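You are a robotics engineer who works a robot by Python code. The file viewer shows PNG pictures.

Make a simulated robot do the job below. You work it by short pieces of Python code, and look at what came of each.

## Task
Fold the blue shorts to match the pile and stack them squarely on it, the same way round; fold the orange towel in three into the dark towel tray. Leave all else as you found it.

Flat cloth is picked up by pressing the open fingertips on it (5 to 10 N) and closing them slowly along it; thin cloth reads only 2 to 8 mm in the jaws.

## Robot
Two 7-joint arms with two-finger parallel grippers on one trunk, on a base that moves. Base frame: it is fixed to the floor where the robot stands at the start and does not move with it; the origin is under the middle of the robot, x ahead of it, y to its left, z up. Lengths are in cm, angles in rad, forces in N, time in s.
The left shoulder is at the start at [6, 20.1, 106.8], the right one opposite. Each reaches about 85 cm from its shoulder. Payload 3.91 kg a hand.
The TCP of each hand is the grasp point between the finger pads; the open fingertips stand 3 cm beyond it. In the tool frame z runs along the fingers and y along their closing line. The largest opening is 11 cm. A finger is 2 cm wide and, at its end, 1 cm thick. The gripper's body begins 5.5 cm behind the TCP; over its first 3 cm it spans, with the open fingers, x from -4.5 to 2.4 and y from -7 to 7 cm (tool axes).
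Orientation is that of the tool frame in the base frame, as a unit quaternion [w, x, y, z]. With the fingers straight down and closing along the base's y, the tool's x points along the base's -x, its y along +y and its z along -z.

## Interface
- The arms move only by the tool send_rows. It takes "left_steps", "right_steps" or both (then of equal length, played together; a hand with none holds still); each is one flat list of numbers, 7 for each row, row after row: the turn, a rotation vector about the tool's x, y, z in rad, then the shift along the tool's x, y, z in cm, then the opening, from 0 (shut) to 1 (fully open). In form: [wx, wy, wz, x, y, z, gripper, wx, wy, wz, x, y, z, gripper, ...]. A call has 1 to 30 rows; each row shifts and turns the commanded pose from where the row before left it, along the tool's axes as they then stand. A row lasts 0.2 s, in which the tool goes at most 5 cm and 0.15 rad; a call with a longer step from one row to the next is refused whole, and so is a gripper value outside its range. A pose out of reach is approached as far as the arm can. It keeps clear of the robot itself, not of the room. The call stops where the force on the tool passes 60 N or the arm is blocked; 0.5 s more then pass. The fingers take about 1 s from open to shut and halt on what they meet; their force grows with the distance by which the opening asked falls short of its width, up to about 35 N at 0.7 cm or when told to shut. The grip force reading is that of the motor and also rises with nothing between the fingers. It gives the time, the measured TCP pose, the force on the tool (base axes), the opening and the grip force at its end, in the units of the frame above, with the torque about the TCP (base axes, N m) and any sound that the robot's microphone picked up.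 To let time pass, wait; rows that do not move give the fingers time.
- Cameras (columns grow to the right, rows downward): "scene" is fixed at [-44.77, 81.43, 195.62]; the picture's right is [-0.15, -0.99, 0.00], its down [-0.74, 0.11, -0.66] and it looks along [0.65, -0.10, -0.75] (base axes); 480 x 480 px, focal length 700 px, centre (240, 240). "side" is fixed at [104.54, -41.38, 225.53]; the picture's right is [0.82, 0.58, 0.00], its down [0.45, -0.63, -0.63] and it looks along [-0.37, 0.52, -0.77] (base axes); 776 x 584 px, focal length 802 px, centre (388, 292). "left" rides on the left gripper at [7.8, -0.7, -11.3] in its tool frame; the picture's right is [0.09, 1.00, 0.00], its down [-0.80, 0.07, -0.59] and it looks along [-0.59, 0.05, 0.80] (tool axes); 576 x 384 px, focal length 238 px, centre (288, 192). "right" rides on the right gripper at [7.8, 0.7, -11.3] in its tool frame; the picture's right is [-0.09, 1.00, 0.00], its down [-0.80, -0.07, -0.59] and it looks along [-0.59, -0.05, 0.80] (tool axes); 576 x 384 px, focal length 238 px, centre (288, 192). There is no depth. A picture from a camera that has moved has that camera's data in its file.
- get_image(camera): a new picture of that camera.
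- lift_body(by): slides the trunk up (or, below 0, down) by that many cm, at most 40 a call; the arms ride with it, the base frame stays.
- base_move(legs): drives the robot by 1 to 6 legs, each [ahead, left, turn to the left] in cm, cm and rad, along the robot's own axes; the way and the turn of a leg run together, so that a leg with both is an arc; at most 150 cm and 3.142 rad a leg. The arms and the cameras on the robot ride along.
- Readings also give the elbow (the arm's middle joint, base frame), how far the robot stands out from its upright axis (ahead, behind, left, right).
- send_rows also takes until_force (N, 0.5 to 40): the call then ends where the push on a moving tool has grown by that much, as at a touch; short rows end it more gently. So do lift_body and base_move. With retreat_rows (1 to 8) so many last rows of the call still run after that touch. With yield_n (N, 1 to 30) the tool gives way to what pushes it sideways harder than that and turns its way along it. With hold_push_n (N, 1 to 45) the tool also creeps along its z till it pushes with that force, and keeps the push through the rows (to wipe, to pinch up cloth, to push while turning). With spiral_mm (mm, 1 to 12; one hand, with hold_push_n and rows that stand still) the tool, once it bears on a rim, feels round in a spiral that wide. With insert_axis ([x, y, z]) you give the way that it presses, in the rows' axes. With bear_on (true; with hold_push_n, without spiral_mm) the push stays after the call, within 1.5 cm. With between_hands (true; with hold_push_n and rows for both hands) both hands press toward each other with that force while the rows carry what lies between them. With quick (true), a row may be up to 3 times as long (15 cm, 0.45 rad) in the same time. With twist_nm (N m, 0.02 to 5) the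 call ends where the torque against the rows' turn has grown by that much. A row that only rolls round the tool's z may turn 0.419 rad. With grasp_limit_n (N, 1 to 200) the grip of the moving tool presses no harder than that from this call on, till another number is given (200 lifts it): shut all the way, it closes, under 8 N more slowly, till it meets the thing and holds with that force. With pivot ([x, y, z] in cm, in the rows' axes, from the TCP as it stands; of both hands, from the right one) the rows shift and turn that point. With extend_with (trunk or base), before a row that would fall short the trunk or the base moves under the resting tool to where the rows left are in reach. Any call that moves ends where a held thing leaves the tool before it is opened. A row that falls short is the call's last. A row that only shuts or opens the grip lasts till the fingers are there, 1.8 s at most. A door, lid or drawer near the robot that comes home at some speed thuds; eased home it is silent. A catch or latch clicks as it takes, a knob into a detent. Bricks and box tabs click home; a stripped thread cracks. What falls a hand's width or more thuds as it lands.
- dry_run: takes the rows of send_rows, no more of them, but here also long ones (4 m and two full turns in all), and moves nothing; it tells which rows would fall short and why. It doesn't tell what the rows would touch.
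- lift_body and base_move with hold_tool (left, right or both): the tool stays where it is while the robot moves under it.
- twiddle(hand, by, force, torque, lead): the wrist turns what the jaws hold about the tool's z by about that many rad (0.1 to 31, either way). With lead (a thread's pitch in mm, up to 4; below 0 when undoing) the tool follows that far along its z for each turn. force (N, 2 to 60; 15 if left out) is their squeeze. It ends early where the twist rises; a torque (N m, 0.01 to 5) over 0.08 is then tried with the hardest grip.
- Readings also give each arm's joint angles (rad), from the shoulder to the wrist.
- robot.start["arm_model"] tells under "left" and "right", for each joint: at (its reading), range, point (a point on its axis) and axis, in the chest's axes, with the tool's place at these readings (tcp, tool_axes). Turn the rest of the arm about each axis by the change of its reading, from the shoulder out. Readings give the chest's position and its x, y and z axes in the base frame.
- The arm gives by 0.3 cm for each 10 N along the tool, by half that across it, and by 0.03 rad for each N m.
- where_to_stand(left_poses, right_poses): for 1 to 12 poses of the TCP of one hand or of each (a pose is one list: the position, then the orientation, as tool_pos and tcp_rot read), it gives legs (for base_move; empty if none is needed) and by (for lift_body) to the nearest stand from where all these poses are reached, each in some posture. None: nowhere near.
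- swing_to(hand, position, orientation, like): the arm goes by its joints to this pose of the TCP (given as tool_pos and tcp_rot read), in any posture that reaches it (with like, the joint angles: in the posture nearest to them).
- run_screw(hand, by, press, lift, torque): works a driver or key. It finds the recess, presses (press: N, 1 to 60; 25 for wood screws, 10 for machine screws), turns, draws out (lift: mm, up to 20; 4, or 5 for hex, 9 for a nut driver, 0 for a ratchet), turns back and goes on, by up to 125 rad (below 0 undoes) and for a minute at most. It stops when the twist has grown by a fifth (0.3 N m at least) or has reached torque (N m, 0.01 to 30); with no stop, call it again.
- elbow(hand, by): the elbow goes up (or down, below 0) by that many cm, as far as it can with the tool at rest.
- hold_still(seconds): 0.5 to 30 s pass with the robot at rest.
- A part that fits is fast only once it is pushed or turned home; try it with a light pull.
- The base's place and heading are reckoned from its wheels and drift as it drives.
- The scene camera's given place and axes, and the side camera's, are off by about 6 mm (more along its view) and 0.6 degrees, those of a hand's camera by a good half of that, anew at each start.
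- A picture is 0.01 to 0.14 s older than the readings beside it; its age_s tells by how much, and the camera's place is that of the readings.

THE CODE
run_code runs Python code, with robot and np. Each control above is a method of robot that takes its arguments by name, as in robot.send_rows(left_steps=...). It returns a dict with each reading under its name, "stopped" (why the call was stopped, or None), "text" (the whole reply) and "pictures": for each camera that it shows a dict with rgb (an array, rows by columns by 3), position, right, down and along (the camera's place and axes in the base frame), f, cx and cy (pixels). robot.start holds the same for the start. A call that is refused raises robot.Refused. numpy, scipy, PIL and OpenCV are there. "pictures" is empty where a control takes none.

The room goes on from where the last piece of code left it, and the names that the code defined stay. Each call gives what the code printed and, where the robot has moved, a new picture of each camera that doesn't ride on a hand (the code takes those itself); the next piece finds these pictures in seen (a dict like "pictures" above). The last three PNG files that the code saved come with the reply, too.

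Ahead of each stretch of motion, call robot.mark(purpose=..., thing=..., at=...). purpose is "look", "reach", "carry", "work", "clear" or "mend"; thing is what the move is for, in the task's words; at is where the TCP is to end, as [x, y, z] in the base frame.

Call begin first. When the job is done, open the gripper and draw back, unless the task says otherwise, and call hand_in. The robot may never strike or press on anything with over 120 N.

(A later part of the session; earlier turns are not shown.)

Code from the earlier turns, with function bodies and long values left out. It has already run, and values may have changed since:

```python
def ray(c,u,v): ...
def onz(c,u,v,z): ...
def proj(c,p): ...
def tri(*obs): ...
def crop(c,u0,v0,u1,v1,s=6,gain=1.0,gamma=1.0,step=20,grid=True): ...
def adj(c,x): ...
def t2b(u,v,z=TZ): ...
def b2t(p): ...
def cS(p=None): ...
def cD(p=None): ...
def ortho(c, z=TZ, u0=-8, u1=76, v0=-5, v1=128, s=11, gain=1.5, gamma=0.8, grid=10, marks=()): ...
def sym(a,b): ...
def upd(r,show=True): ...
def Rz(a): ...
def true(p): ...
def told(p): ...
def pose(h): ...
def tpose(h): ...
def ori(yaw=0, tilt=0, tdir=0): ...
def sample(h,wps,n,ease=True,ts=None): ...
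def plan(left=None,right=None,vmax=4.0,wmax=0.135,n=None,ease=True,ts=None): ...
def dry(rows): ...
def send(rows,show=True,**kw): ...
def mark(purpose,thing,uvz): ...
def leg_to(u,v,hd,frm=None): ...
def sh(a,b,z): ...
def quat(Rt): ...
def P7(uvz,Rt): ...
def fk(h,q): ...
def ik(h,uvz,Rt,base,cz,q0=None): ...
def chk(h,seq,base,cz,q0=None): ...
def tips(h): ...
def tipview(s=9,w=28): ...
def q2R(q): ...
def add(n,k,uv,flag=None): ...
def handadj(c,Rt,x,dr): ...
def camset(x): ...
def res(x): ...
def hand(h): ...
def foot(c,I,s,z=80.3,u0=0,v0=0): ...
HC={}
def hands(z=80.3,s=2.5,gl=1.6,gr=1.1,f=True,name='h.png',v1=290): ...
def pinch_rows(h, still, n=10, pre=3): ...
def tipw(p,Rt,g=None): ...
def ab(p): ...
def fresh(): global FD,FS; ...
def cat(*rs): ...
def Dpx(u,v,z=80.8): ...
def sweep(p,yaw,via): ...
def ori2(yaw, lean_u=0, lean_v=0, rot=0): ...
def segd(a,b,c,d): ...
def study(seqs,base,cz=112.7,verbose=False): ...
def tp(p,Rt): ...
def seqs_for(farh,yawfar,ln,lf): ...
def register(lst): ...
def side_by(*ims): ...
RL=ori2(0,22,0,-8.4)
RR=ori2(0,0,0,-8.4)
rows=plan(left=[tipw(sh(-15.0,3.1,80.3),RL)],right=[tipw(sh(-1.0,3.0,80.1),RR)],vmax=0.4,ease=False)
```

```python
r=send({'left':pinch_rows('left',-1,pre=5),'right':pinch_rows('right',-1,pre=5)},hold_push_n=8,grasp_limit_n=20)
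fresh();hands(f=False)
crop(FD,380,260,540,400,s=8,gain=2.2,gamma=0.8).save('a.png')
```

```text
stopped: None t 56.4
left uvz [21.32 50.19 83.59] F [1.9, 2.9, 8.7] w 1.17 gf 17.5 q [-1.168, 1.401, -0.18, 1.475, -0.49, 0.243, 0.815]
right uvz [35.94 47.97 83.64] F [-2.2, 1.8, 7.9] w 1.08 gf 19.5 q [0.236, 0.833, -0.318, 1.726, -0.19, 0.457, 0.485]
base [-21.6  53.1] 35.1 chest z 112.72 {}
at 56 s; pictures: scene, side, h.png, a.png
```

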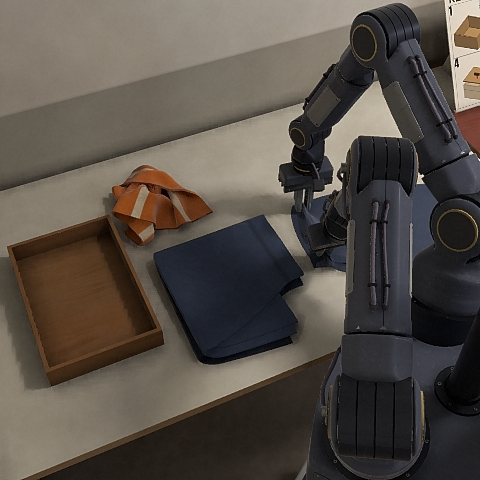

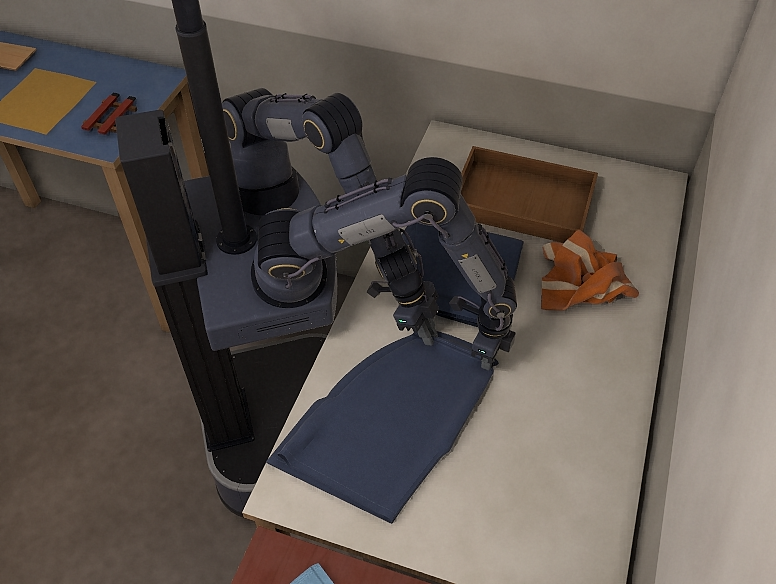

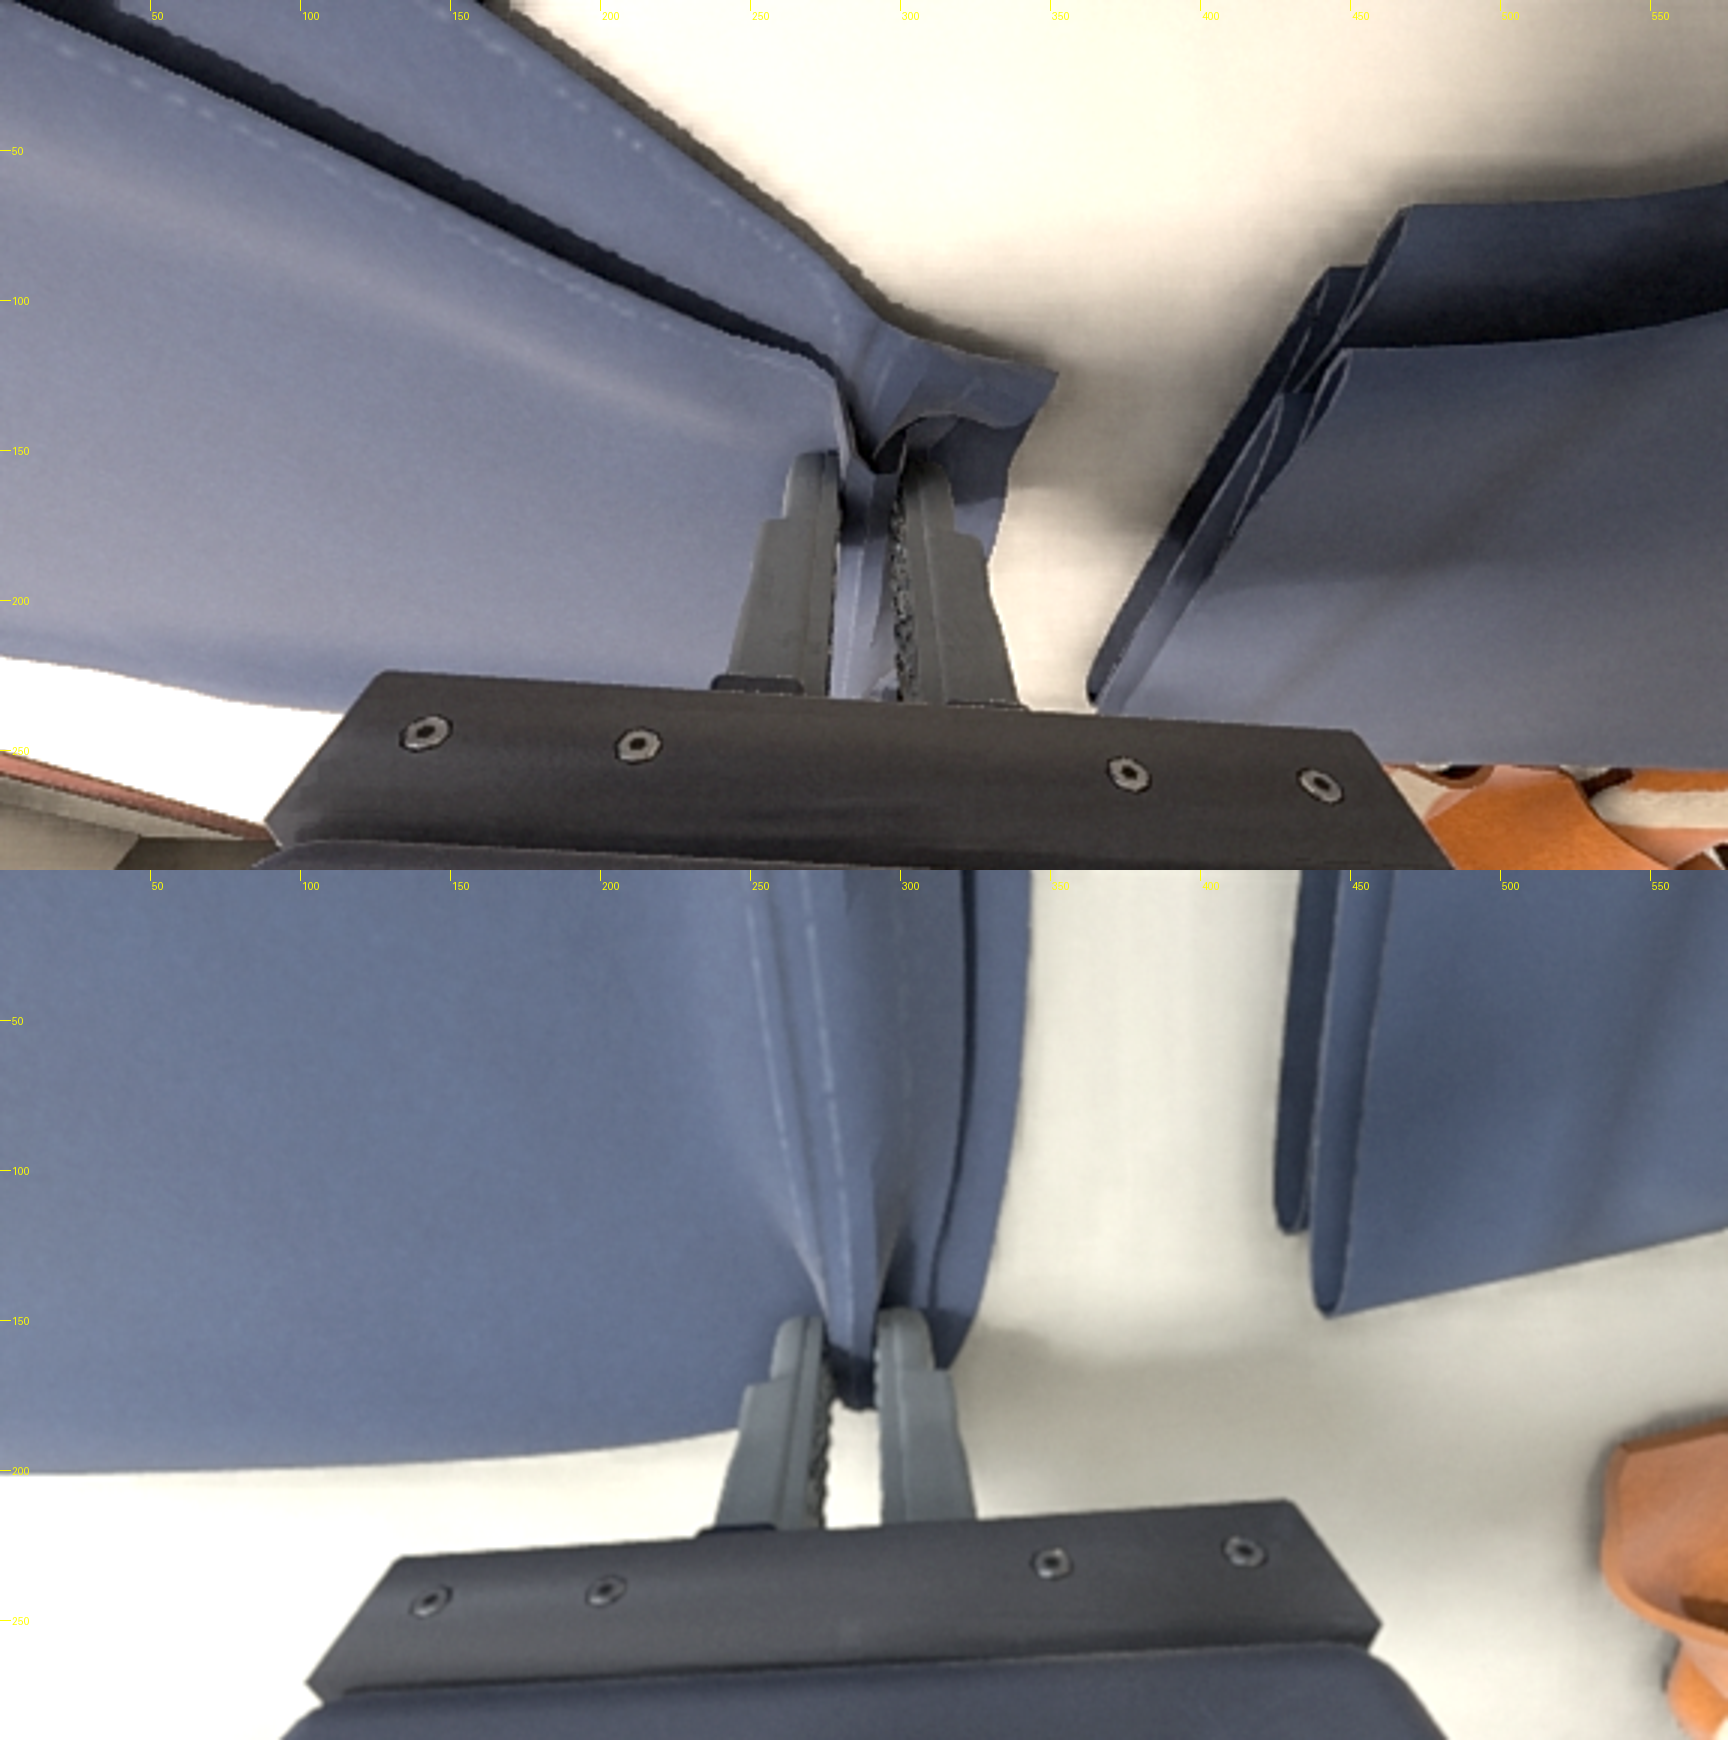

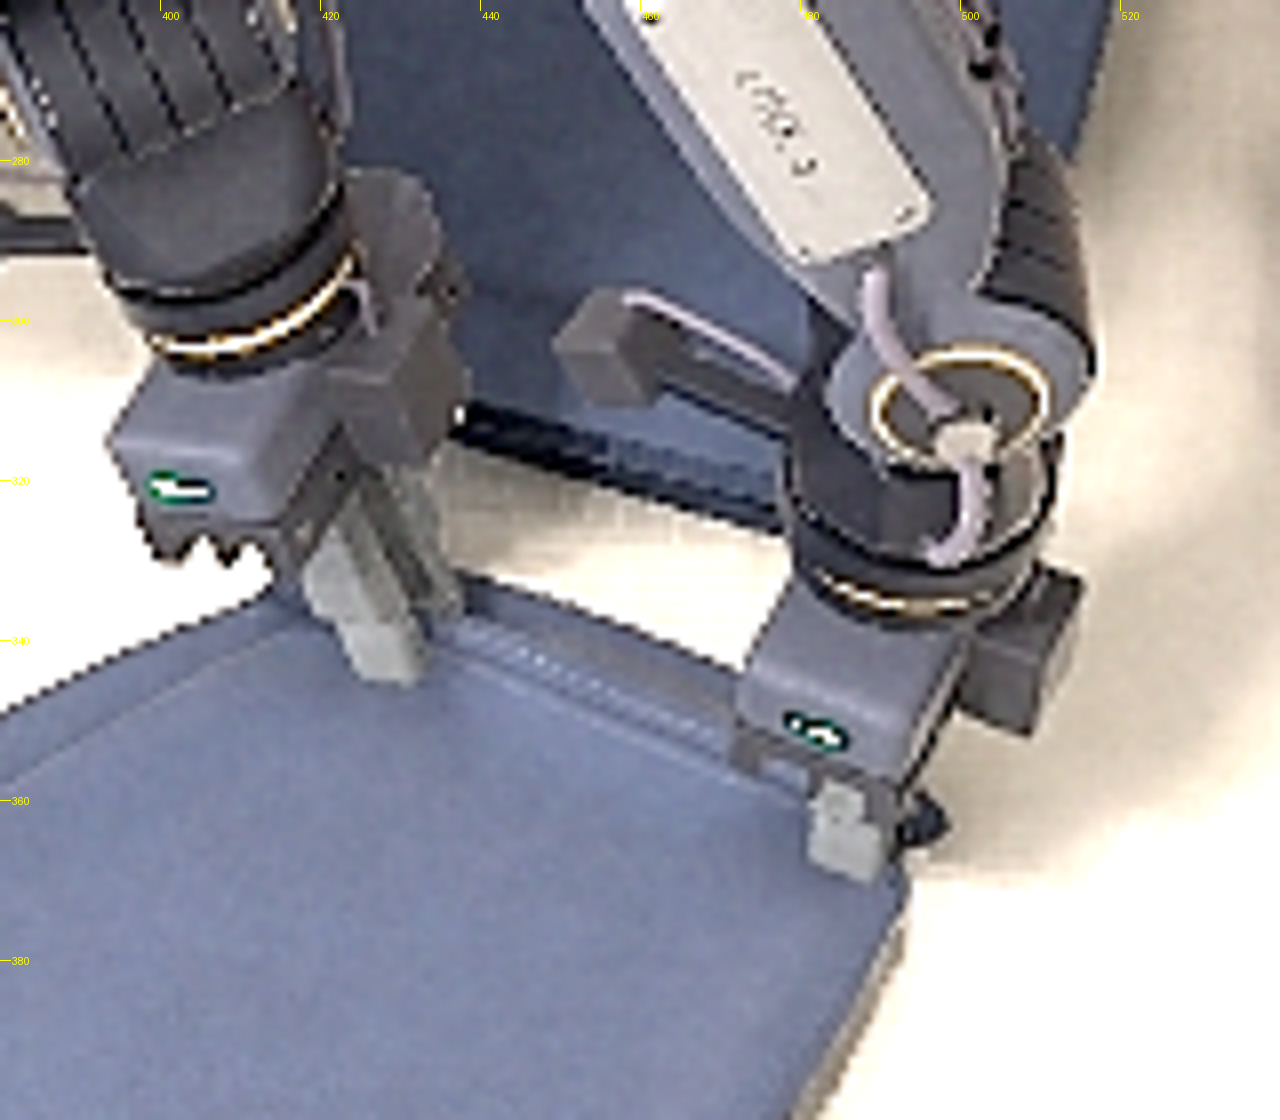

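```python
def pair(u,v,z,rot,lv=0,dz=0):
    # (u,v,z): right fingertips; the left ones lie 13.65 cm nearer
    d=Rz(np.radians(rot))@[-13.65,0,0]
    return tipw(np.array([u,v,z+dz])+d+[0,0,0.15],ori2(0,22,lv,rot)),tipw([u,v,z],ori2(0,0,lv,rot))
def pairs(*ws,**kw):
    W=[pair(*w) for w in ws]; return plan(left=[w[0] for w in W],right=[w[1] for w in W],**kw)
rows=pairs((35.9,48,84.5,-8),(35.5,50,93,-4.5),vmax=2.2)
mark('carry','blue shorts',(34.7,62,87.5))
r=send(rows)
fresh();hands(f=False)
crop(FS,220,100,420,300,s=6,gain=2.2,gamma=0.8).save('a.png')
```

```text
stopped: None t 58.6
left uvz [20.84 51.07 95.59] F [0.7, 0.7, 0.3] w 1.12 gf 19.3 q [-1.15, 1.108, -0.11, 1.545, -0.443, 0.487, 0.75]
right uvz [35.57 49.86 95.65] F [-1.4, -0.3, -0.6] w 0.99 gf 19.7 q [0.082, 0.559, -0.333, 1.747, -0.222, 0.752, 0.49]
base [-21.6  53.1] 35.1 chest z 112.71 {}
at 59 s; pictures: scene, side, h.png, a.png
```

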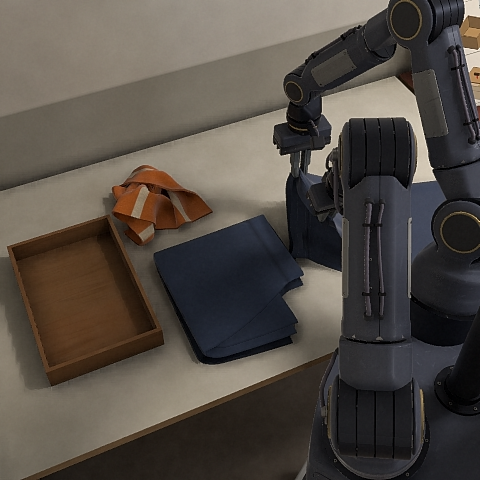

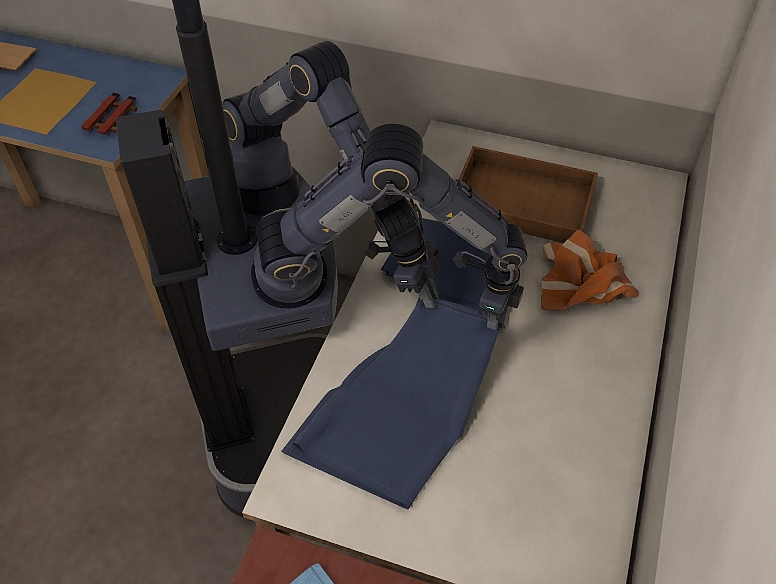

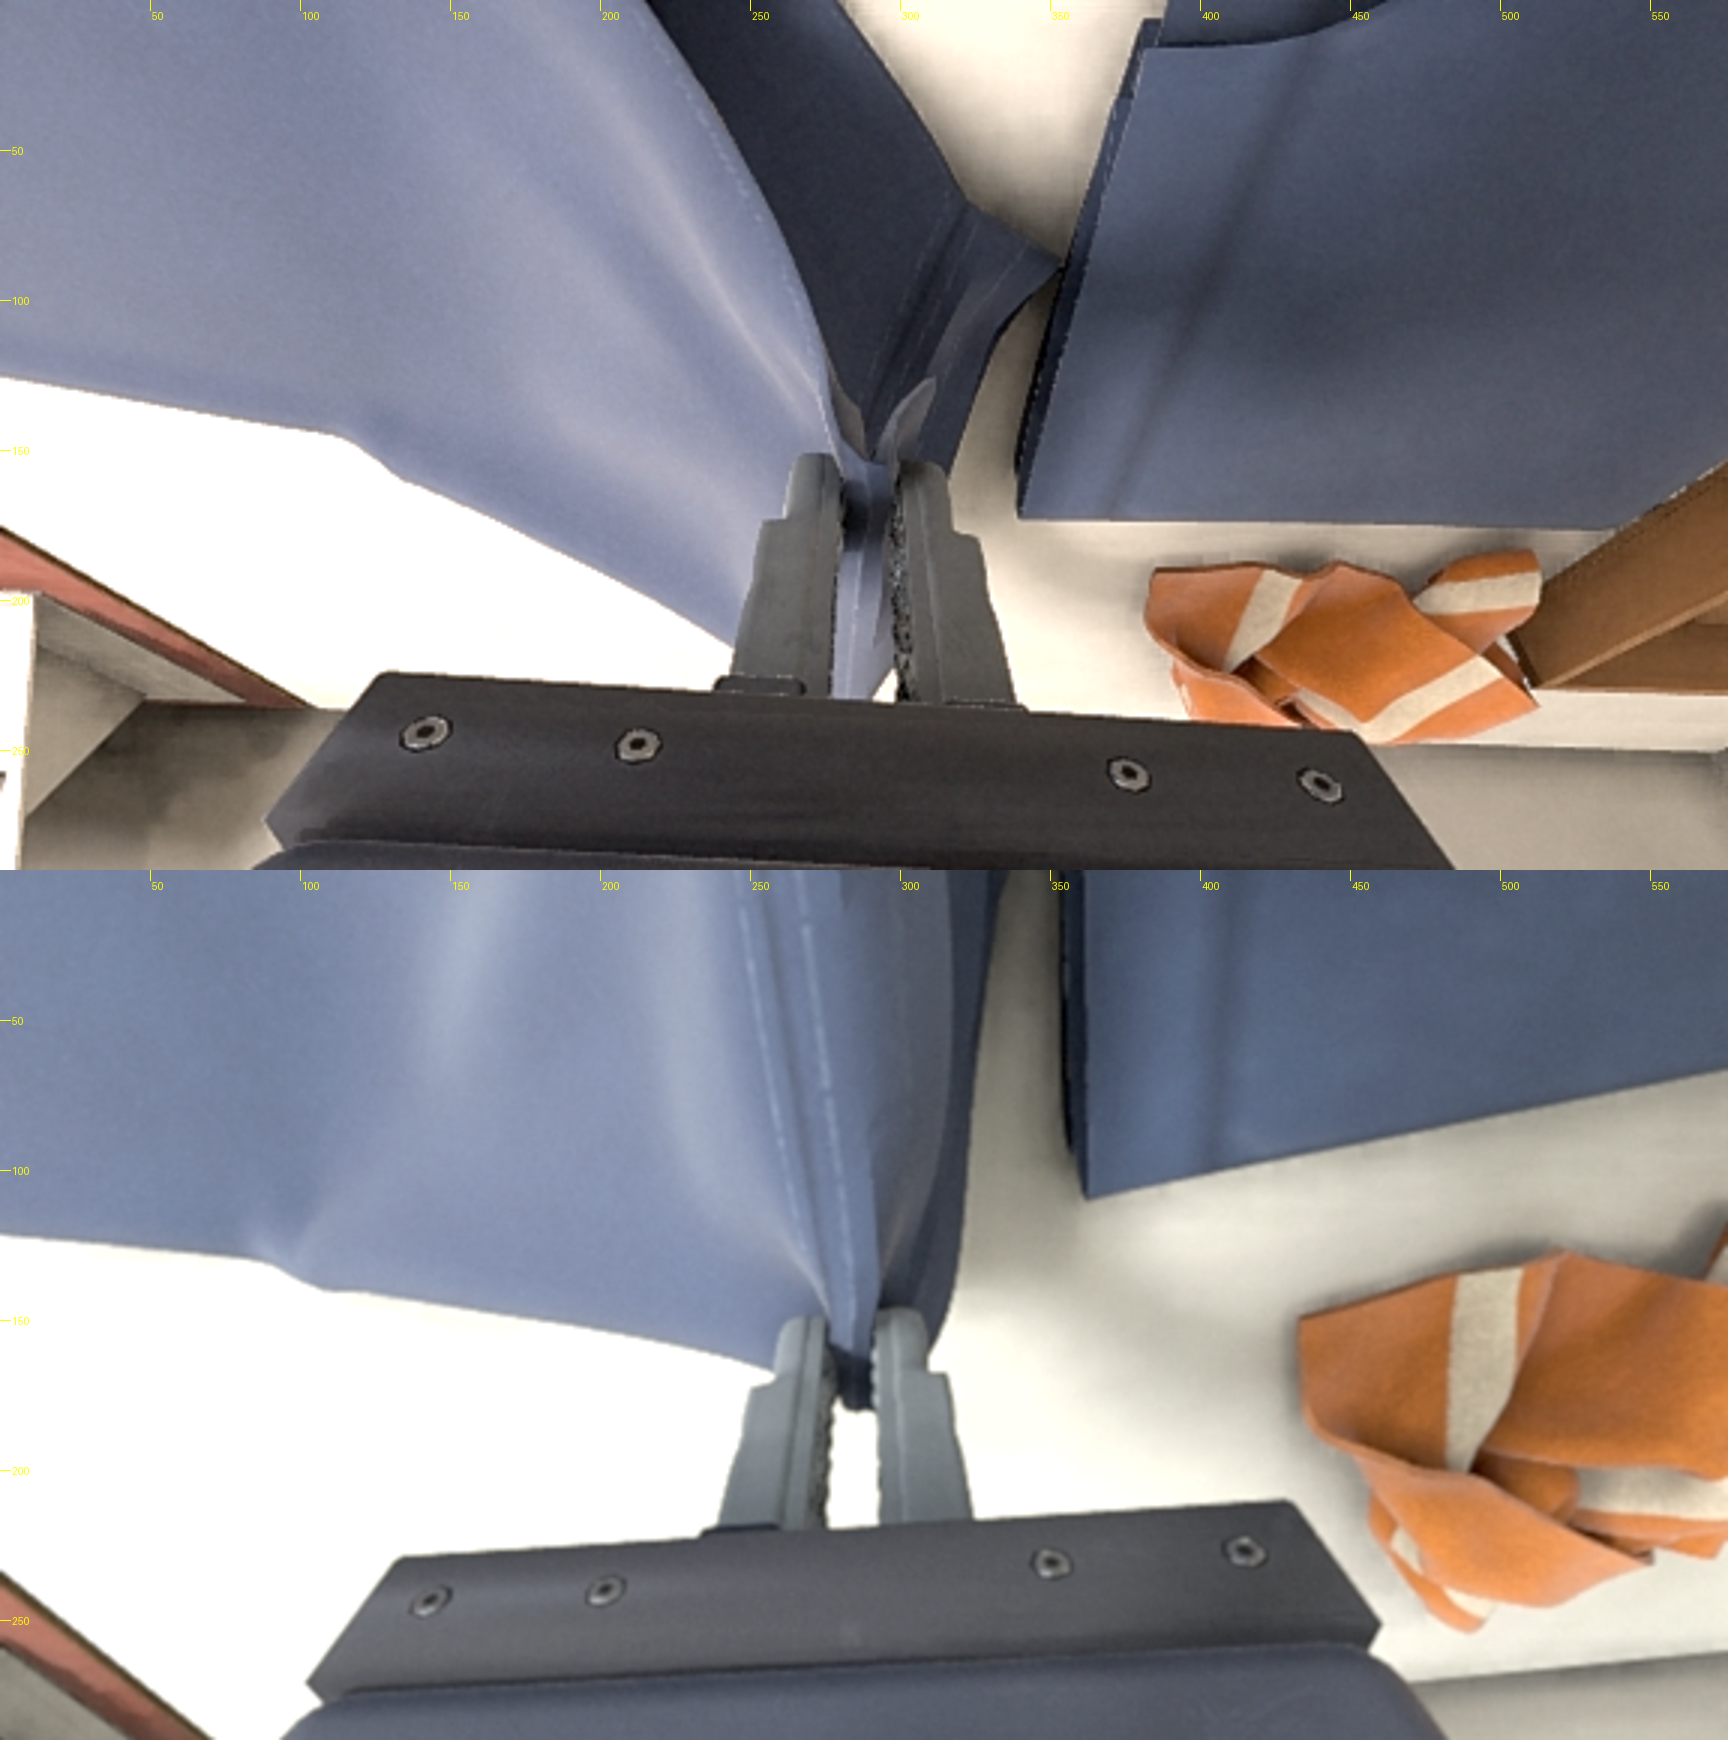

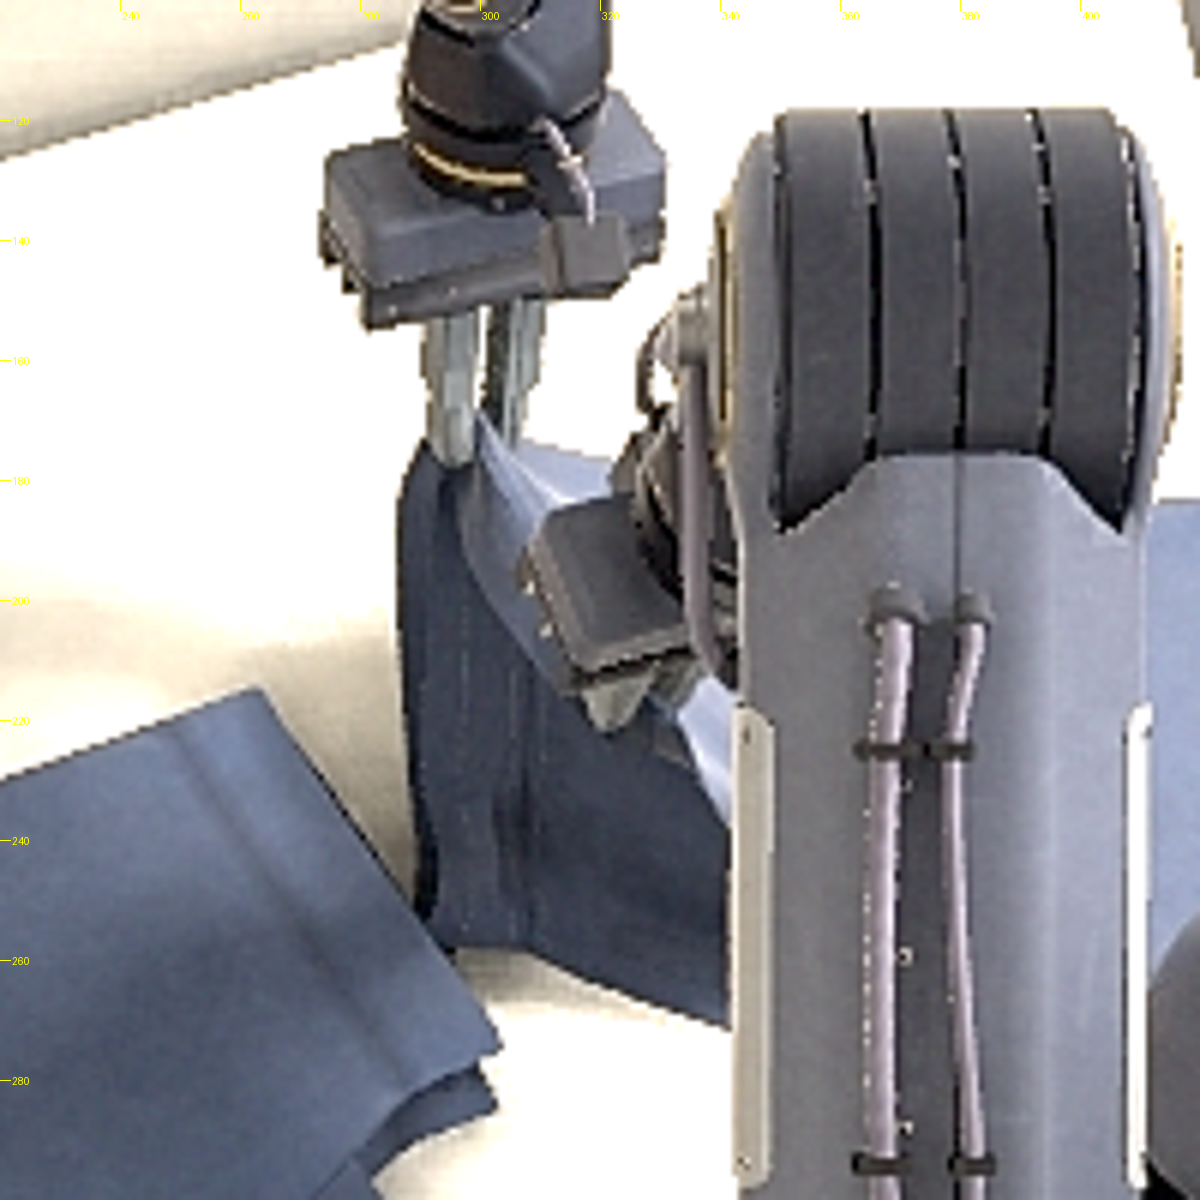

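```python
t=tri((HC['left'],968/3,202/3),(FS,220+530/6,100+952/6));print('band side',b2t(t[0]),t[1])
print('corner',[b2t(onz(HC['left'],1062/3,262/3,z)).round(1) for z in(80.3,81,82)])
side_by(ortho(FD,80.5,u0=-4,u1=46,v0=2,v1=66,s=13,gain=2.4,grid=5),ortho(HC['left'],80.5,u0=-4,u1=46,v0=2,v1=66,s=13,gain=1.8,grid=5)).save('a.png')
crop(FD,260,270,530,530,s=5,gain=2.6,gamma=0.8).save('b.png')
```

```text
band side [22.69212011 53.81061405 80.22      ] [array([-0. , -0.6]), array([-0.2, -0.2])]
corner [array([24.8, 57.3, 80.3]), array([24.3, 57.1, 81. ]), array([23.7, 56.9, 82. ])]
at 59 s; pictures: a.png, b.png
```

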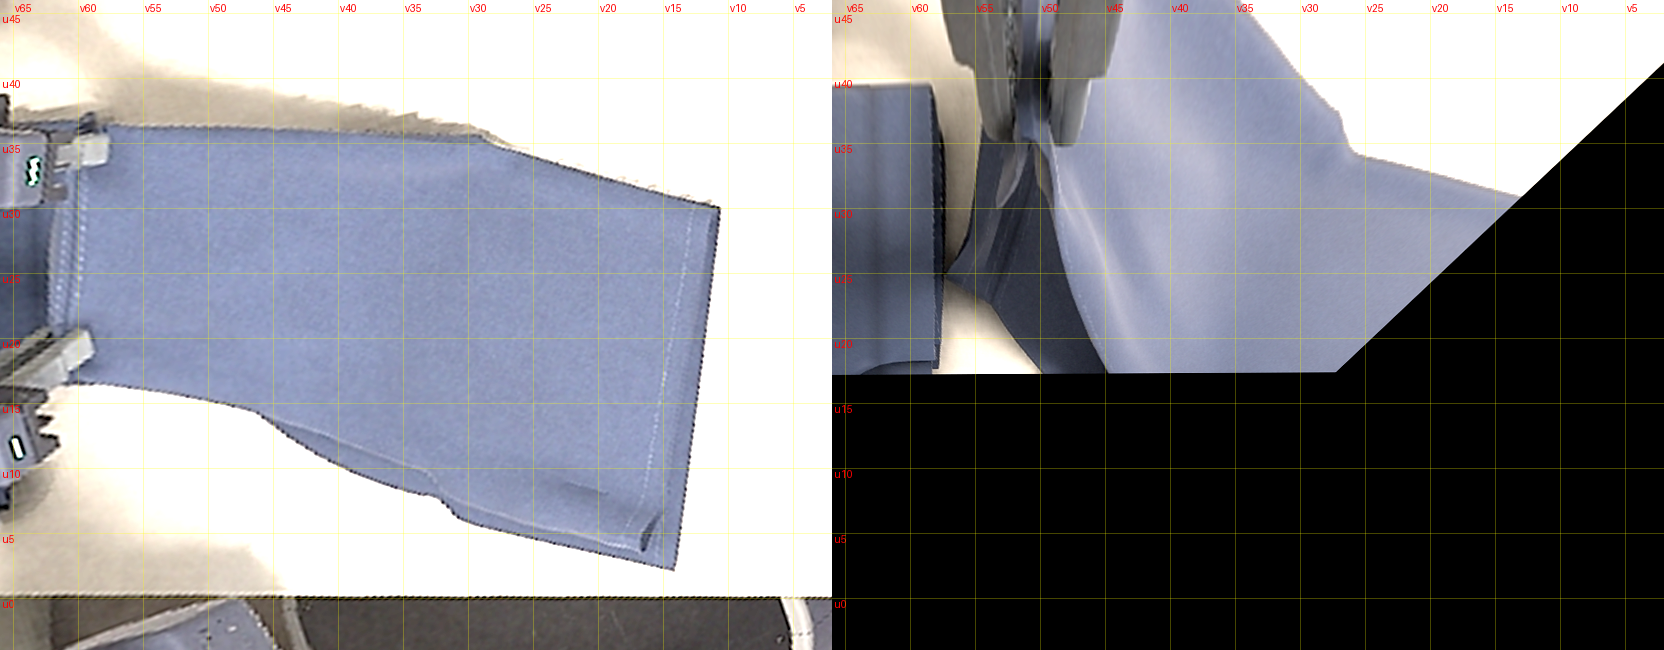

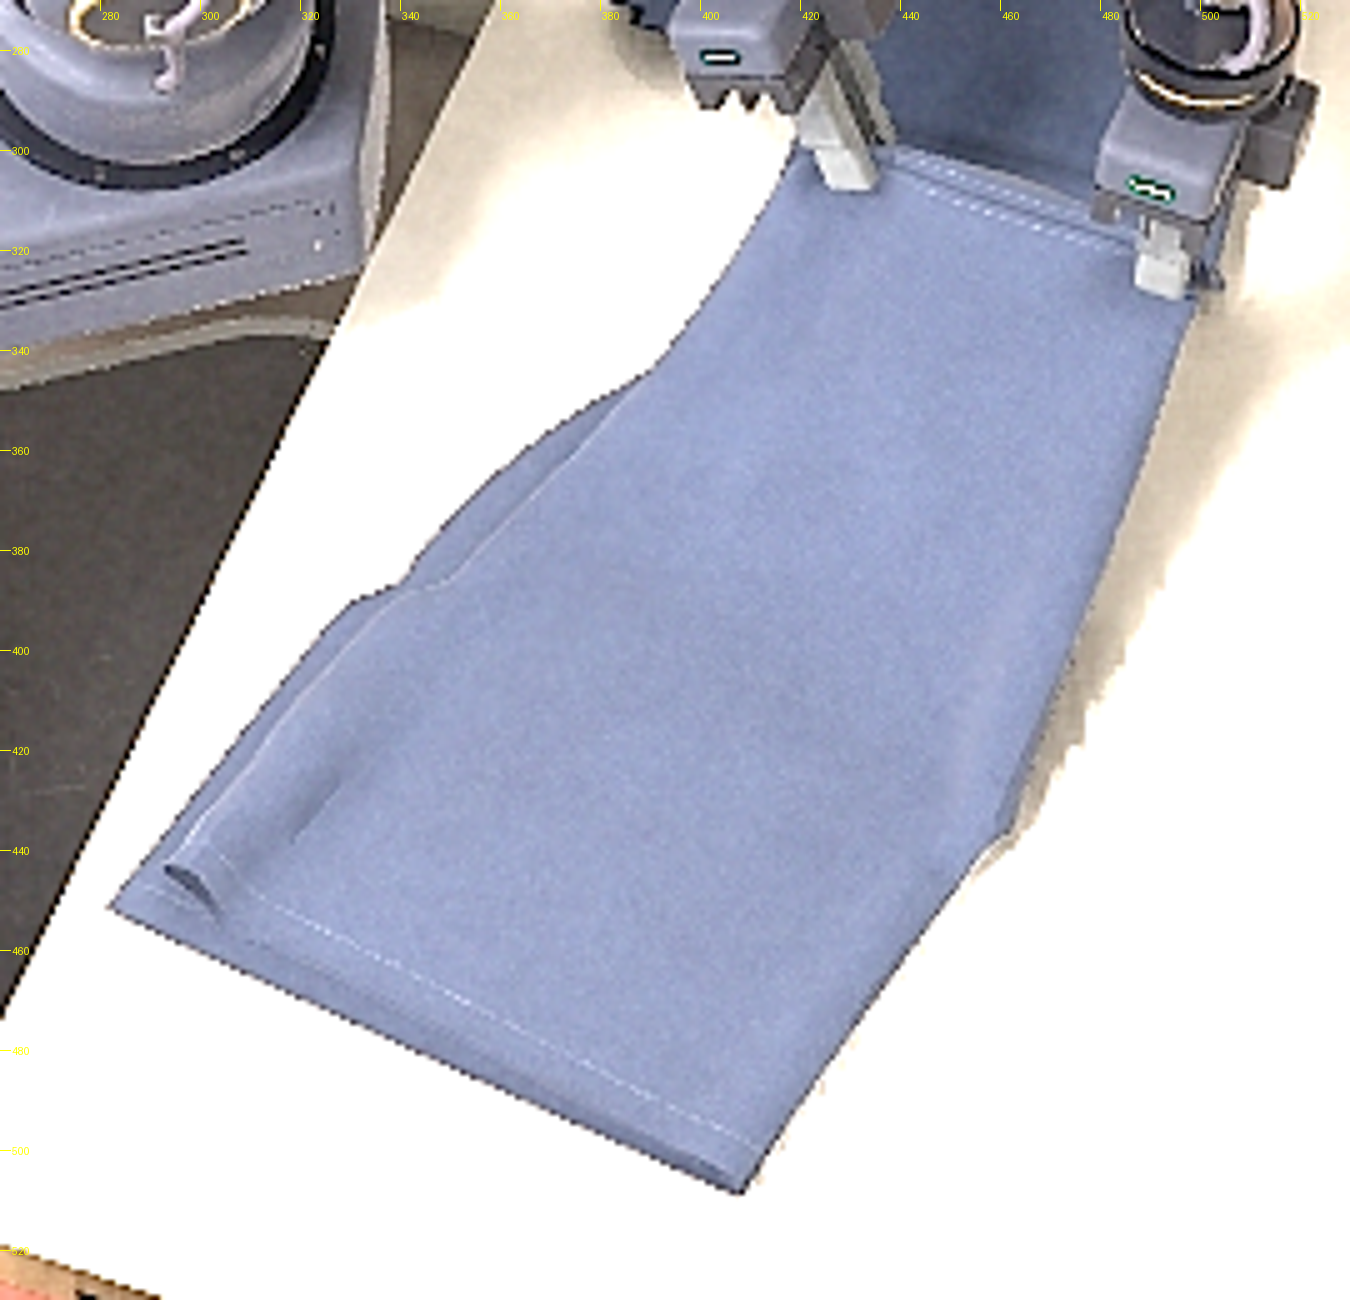

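```python
rows=pairs((36.5,46.5,88.5,-7),(37.2,46.8,82.0,-8.4),vmax=1.8)
mark('mend','blue shorts',(37.2,46.8,85))
r=send(rows)
fresh();hands(f=False)
crop(FD,260,270,530,530,s=5,gain=2.6,gamma=0.8).save('b.png')
```

```text
stopped: None t 60.7
left uvz [22.55 49.01 84.95] F [1.3, 1.3, 0.7] w 1.12 gf 19.2 q [-1.157, 1.393, -0.15, 1.41, -0.464, 0.326, 0.775]
right uvz [37.2  46.79 85.05] F [-2.3, 0.7, 1.5] w 0.99 gf 20.0 q [0.246, 0.799, -0.328, 1.698, -0.178, 0.513, 0.443]
base [-21.6  53.1] 35.1 chest z 112.72 {}
at 61 s; pictures: scene, side, h.png, b.png
```

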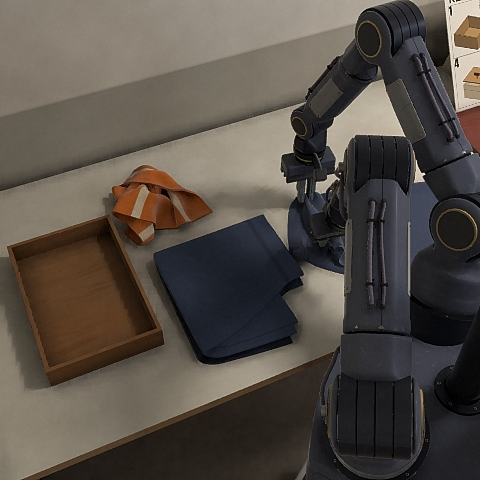

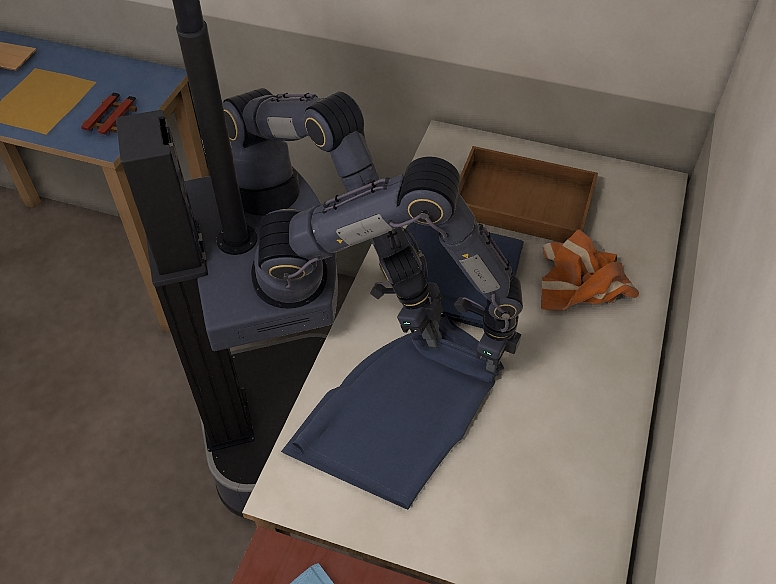

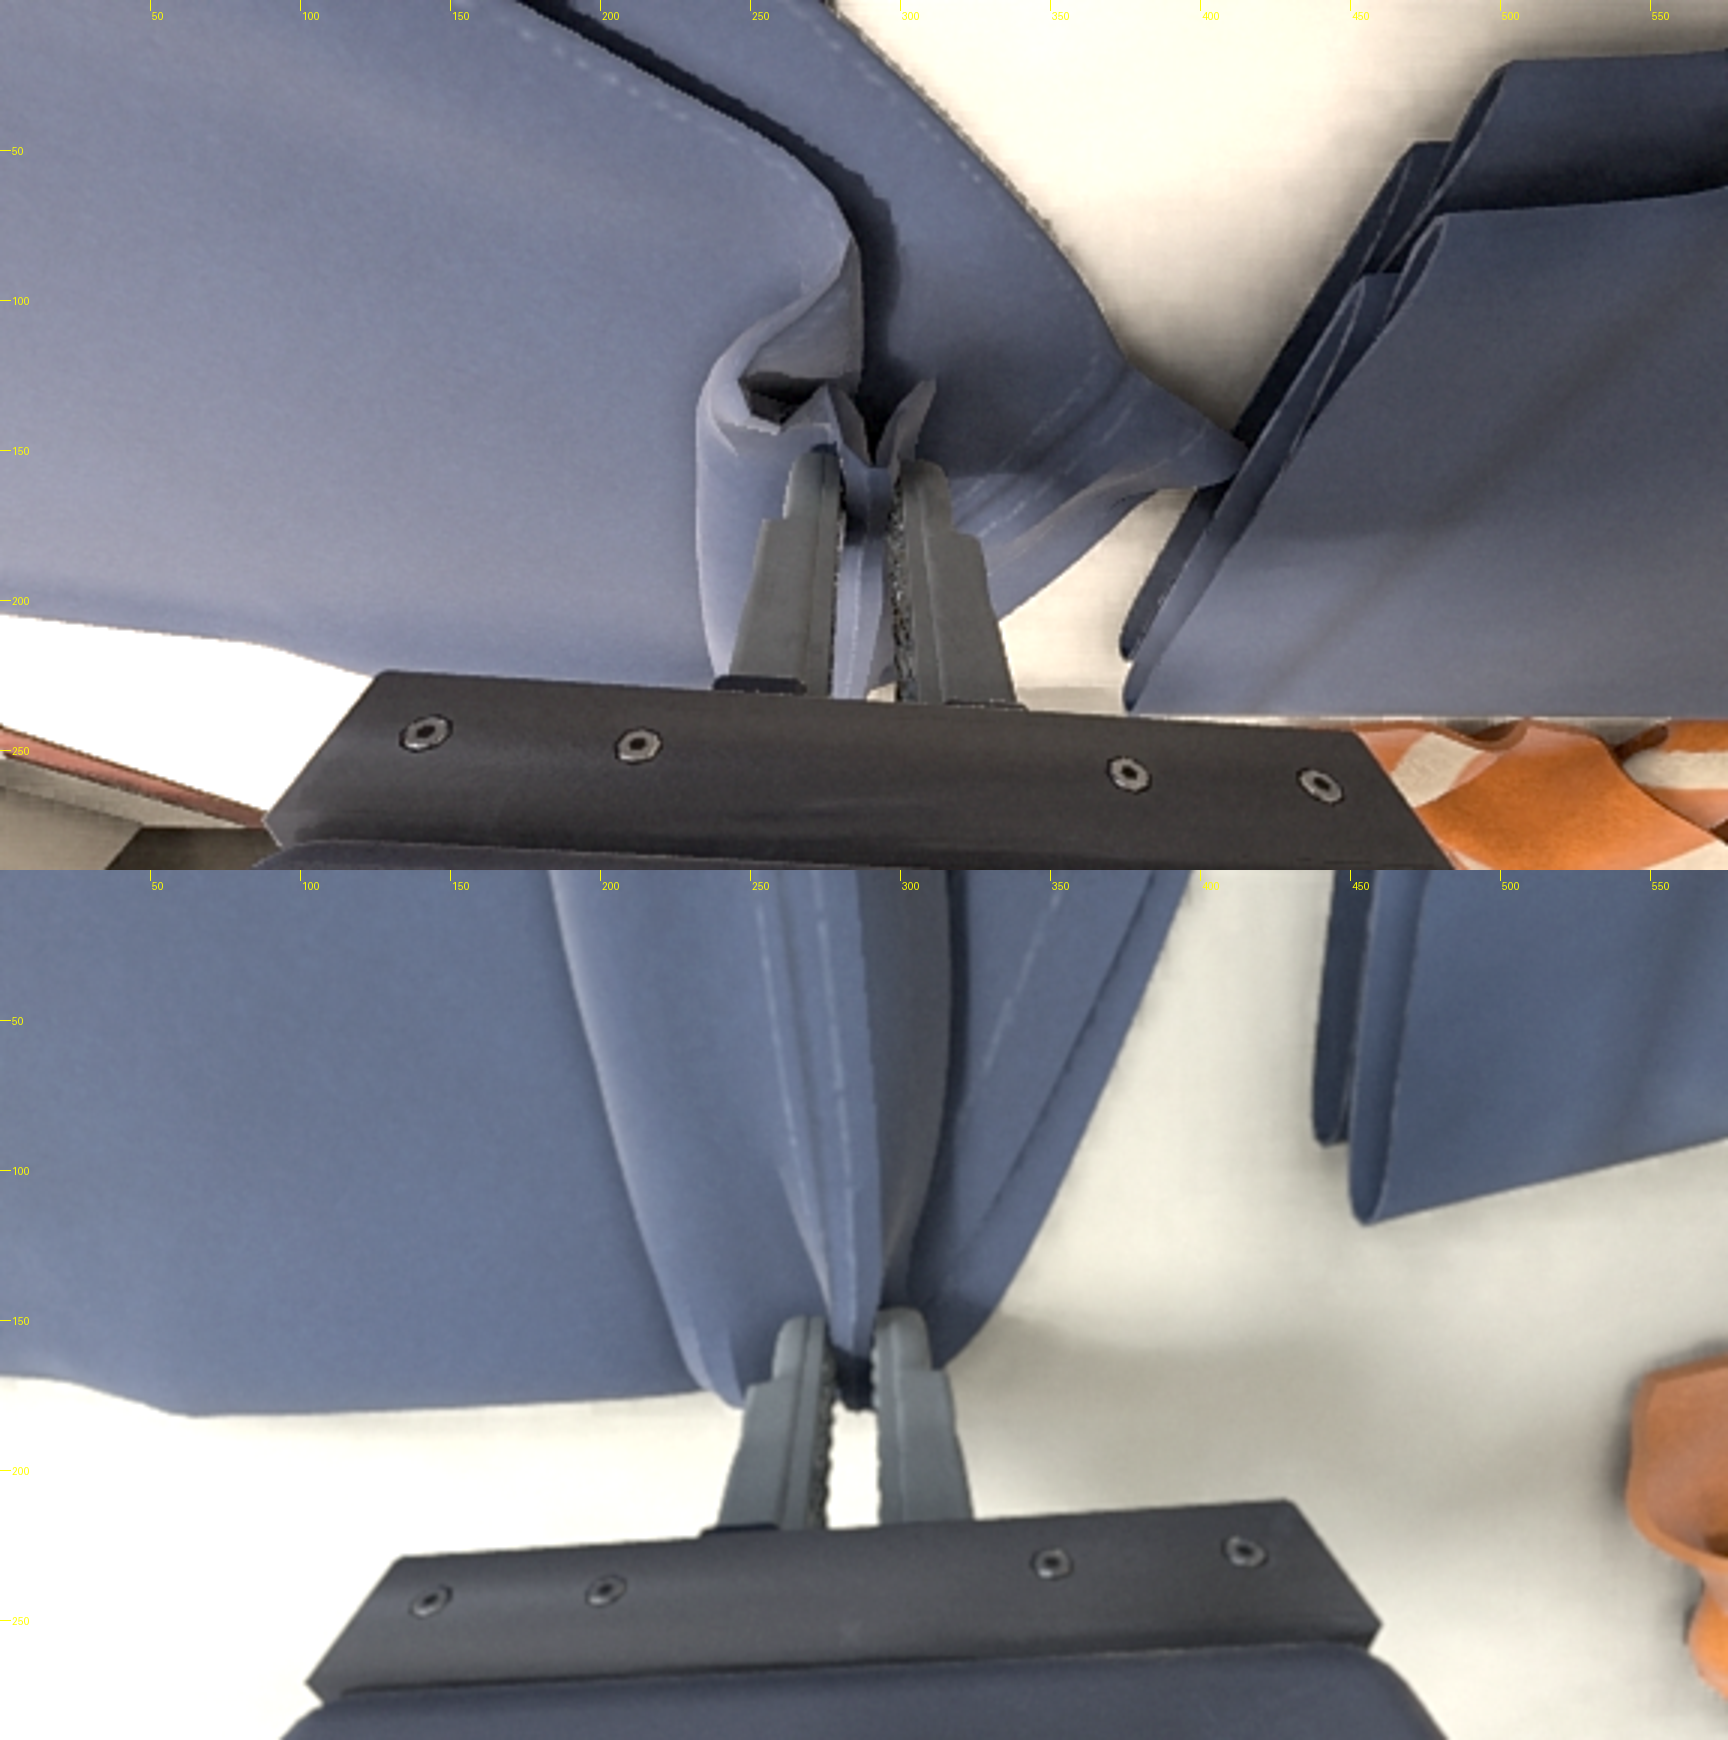

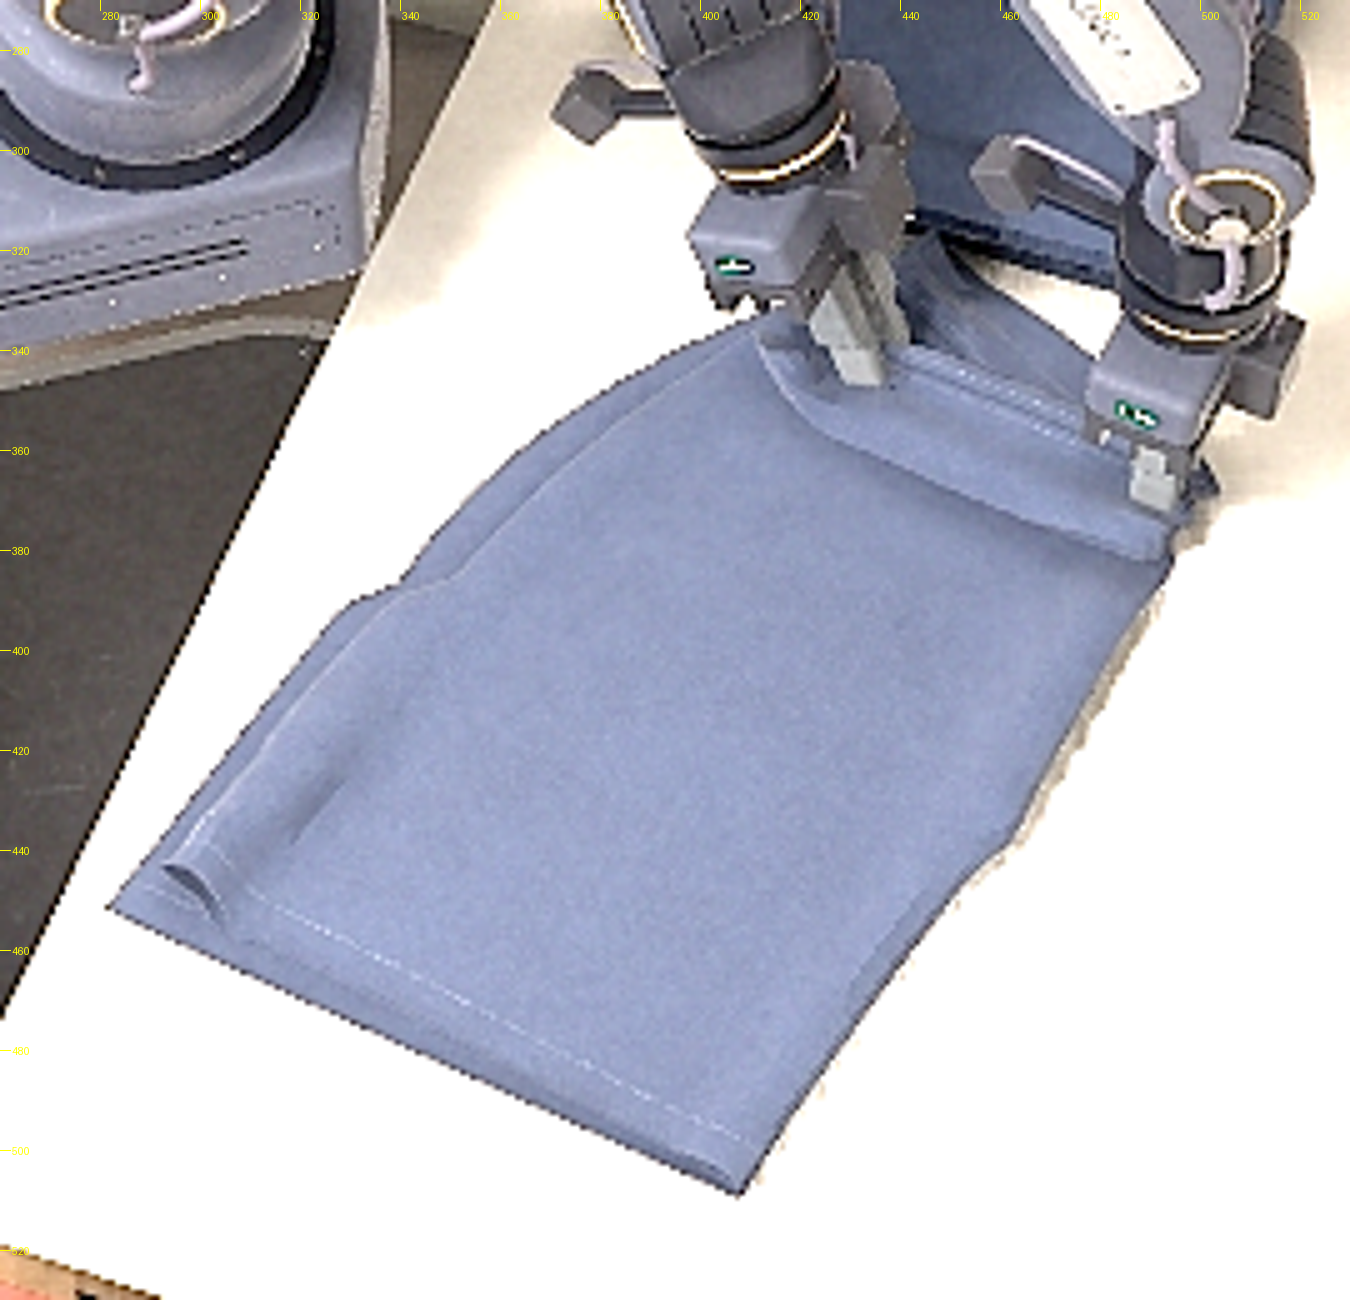

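```python
kw=dict(u0=12,u1=44,v0=38,v1=62,s=24,grid=2)
side_by(ortho(HC['left'],80.4,gain=2.0,**kw),ortho(HC['right'],80.4,gain=1.4,**kw),ortho(FS,80.4,gain=2.6,**kw)).save('a.png')
print('band side',b2t(onz(HC['left'],1124/3,362/3,80.3)).round(1),'corner',b2t(onz(HC['left'],1255/3,452/3,80.5)).round(1))
```

```text
band side [22.  54.3 80.3] corner [24.7 58.  80.5]
at 61 s; pictures: a.png
```

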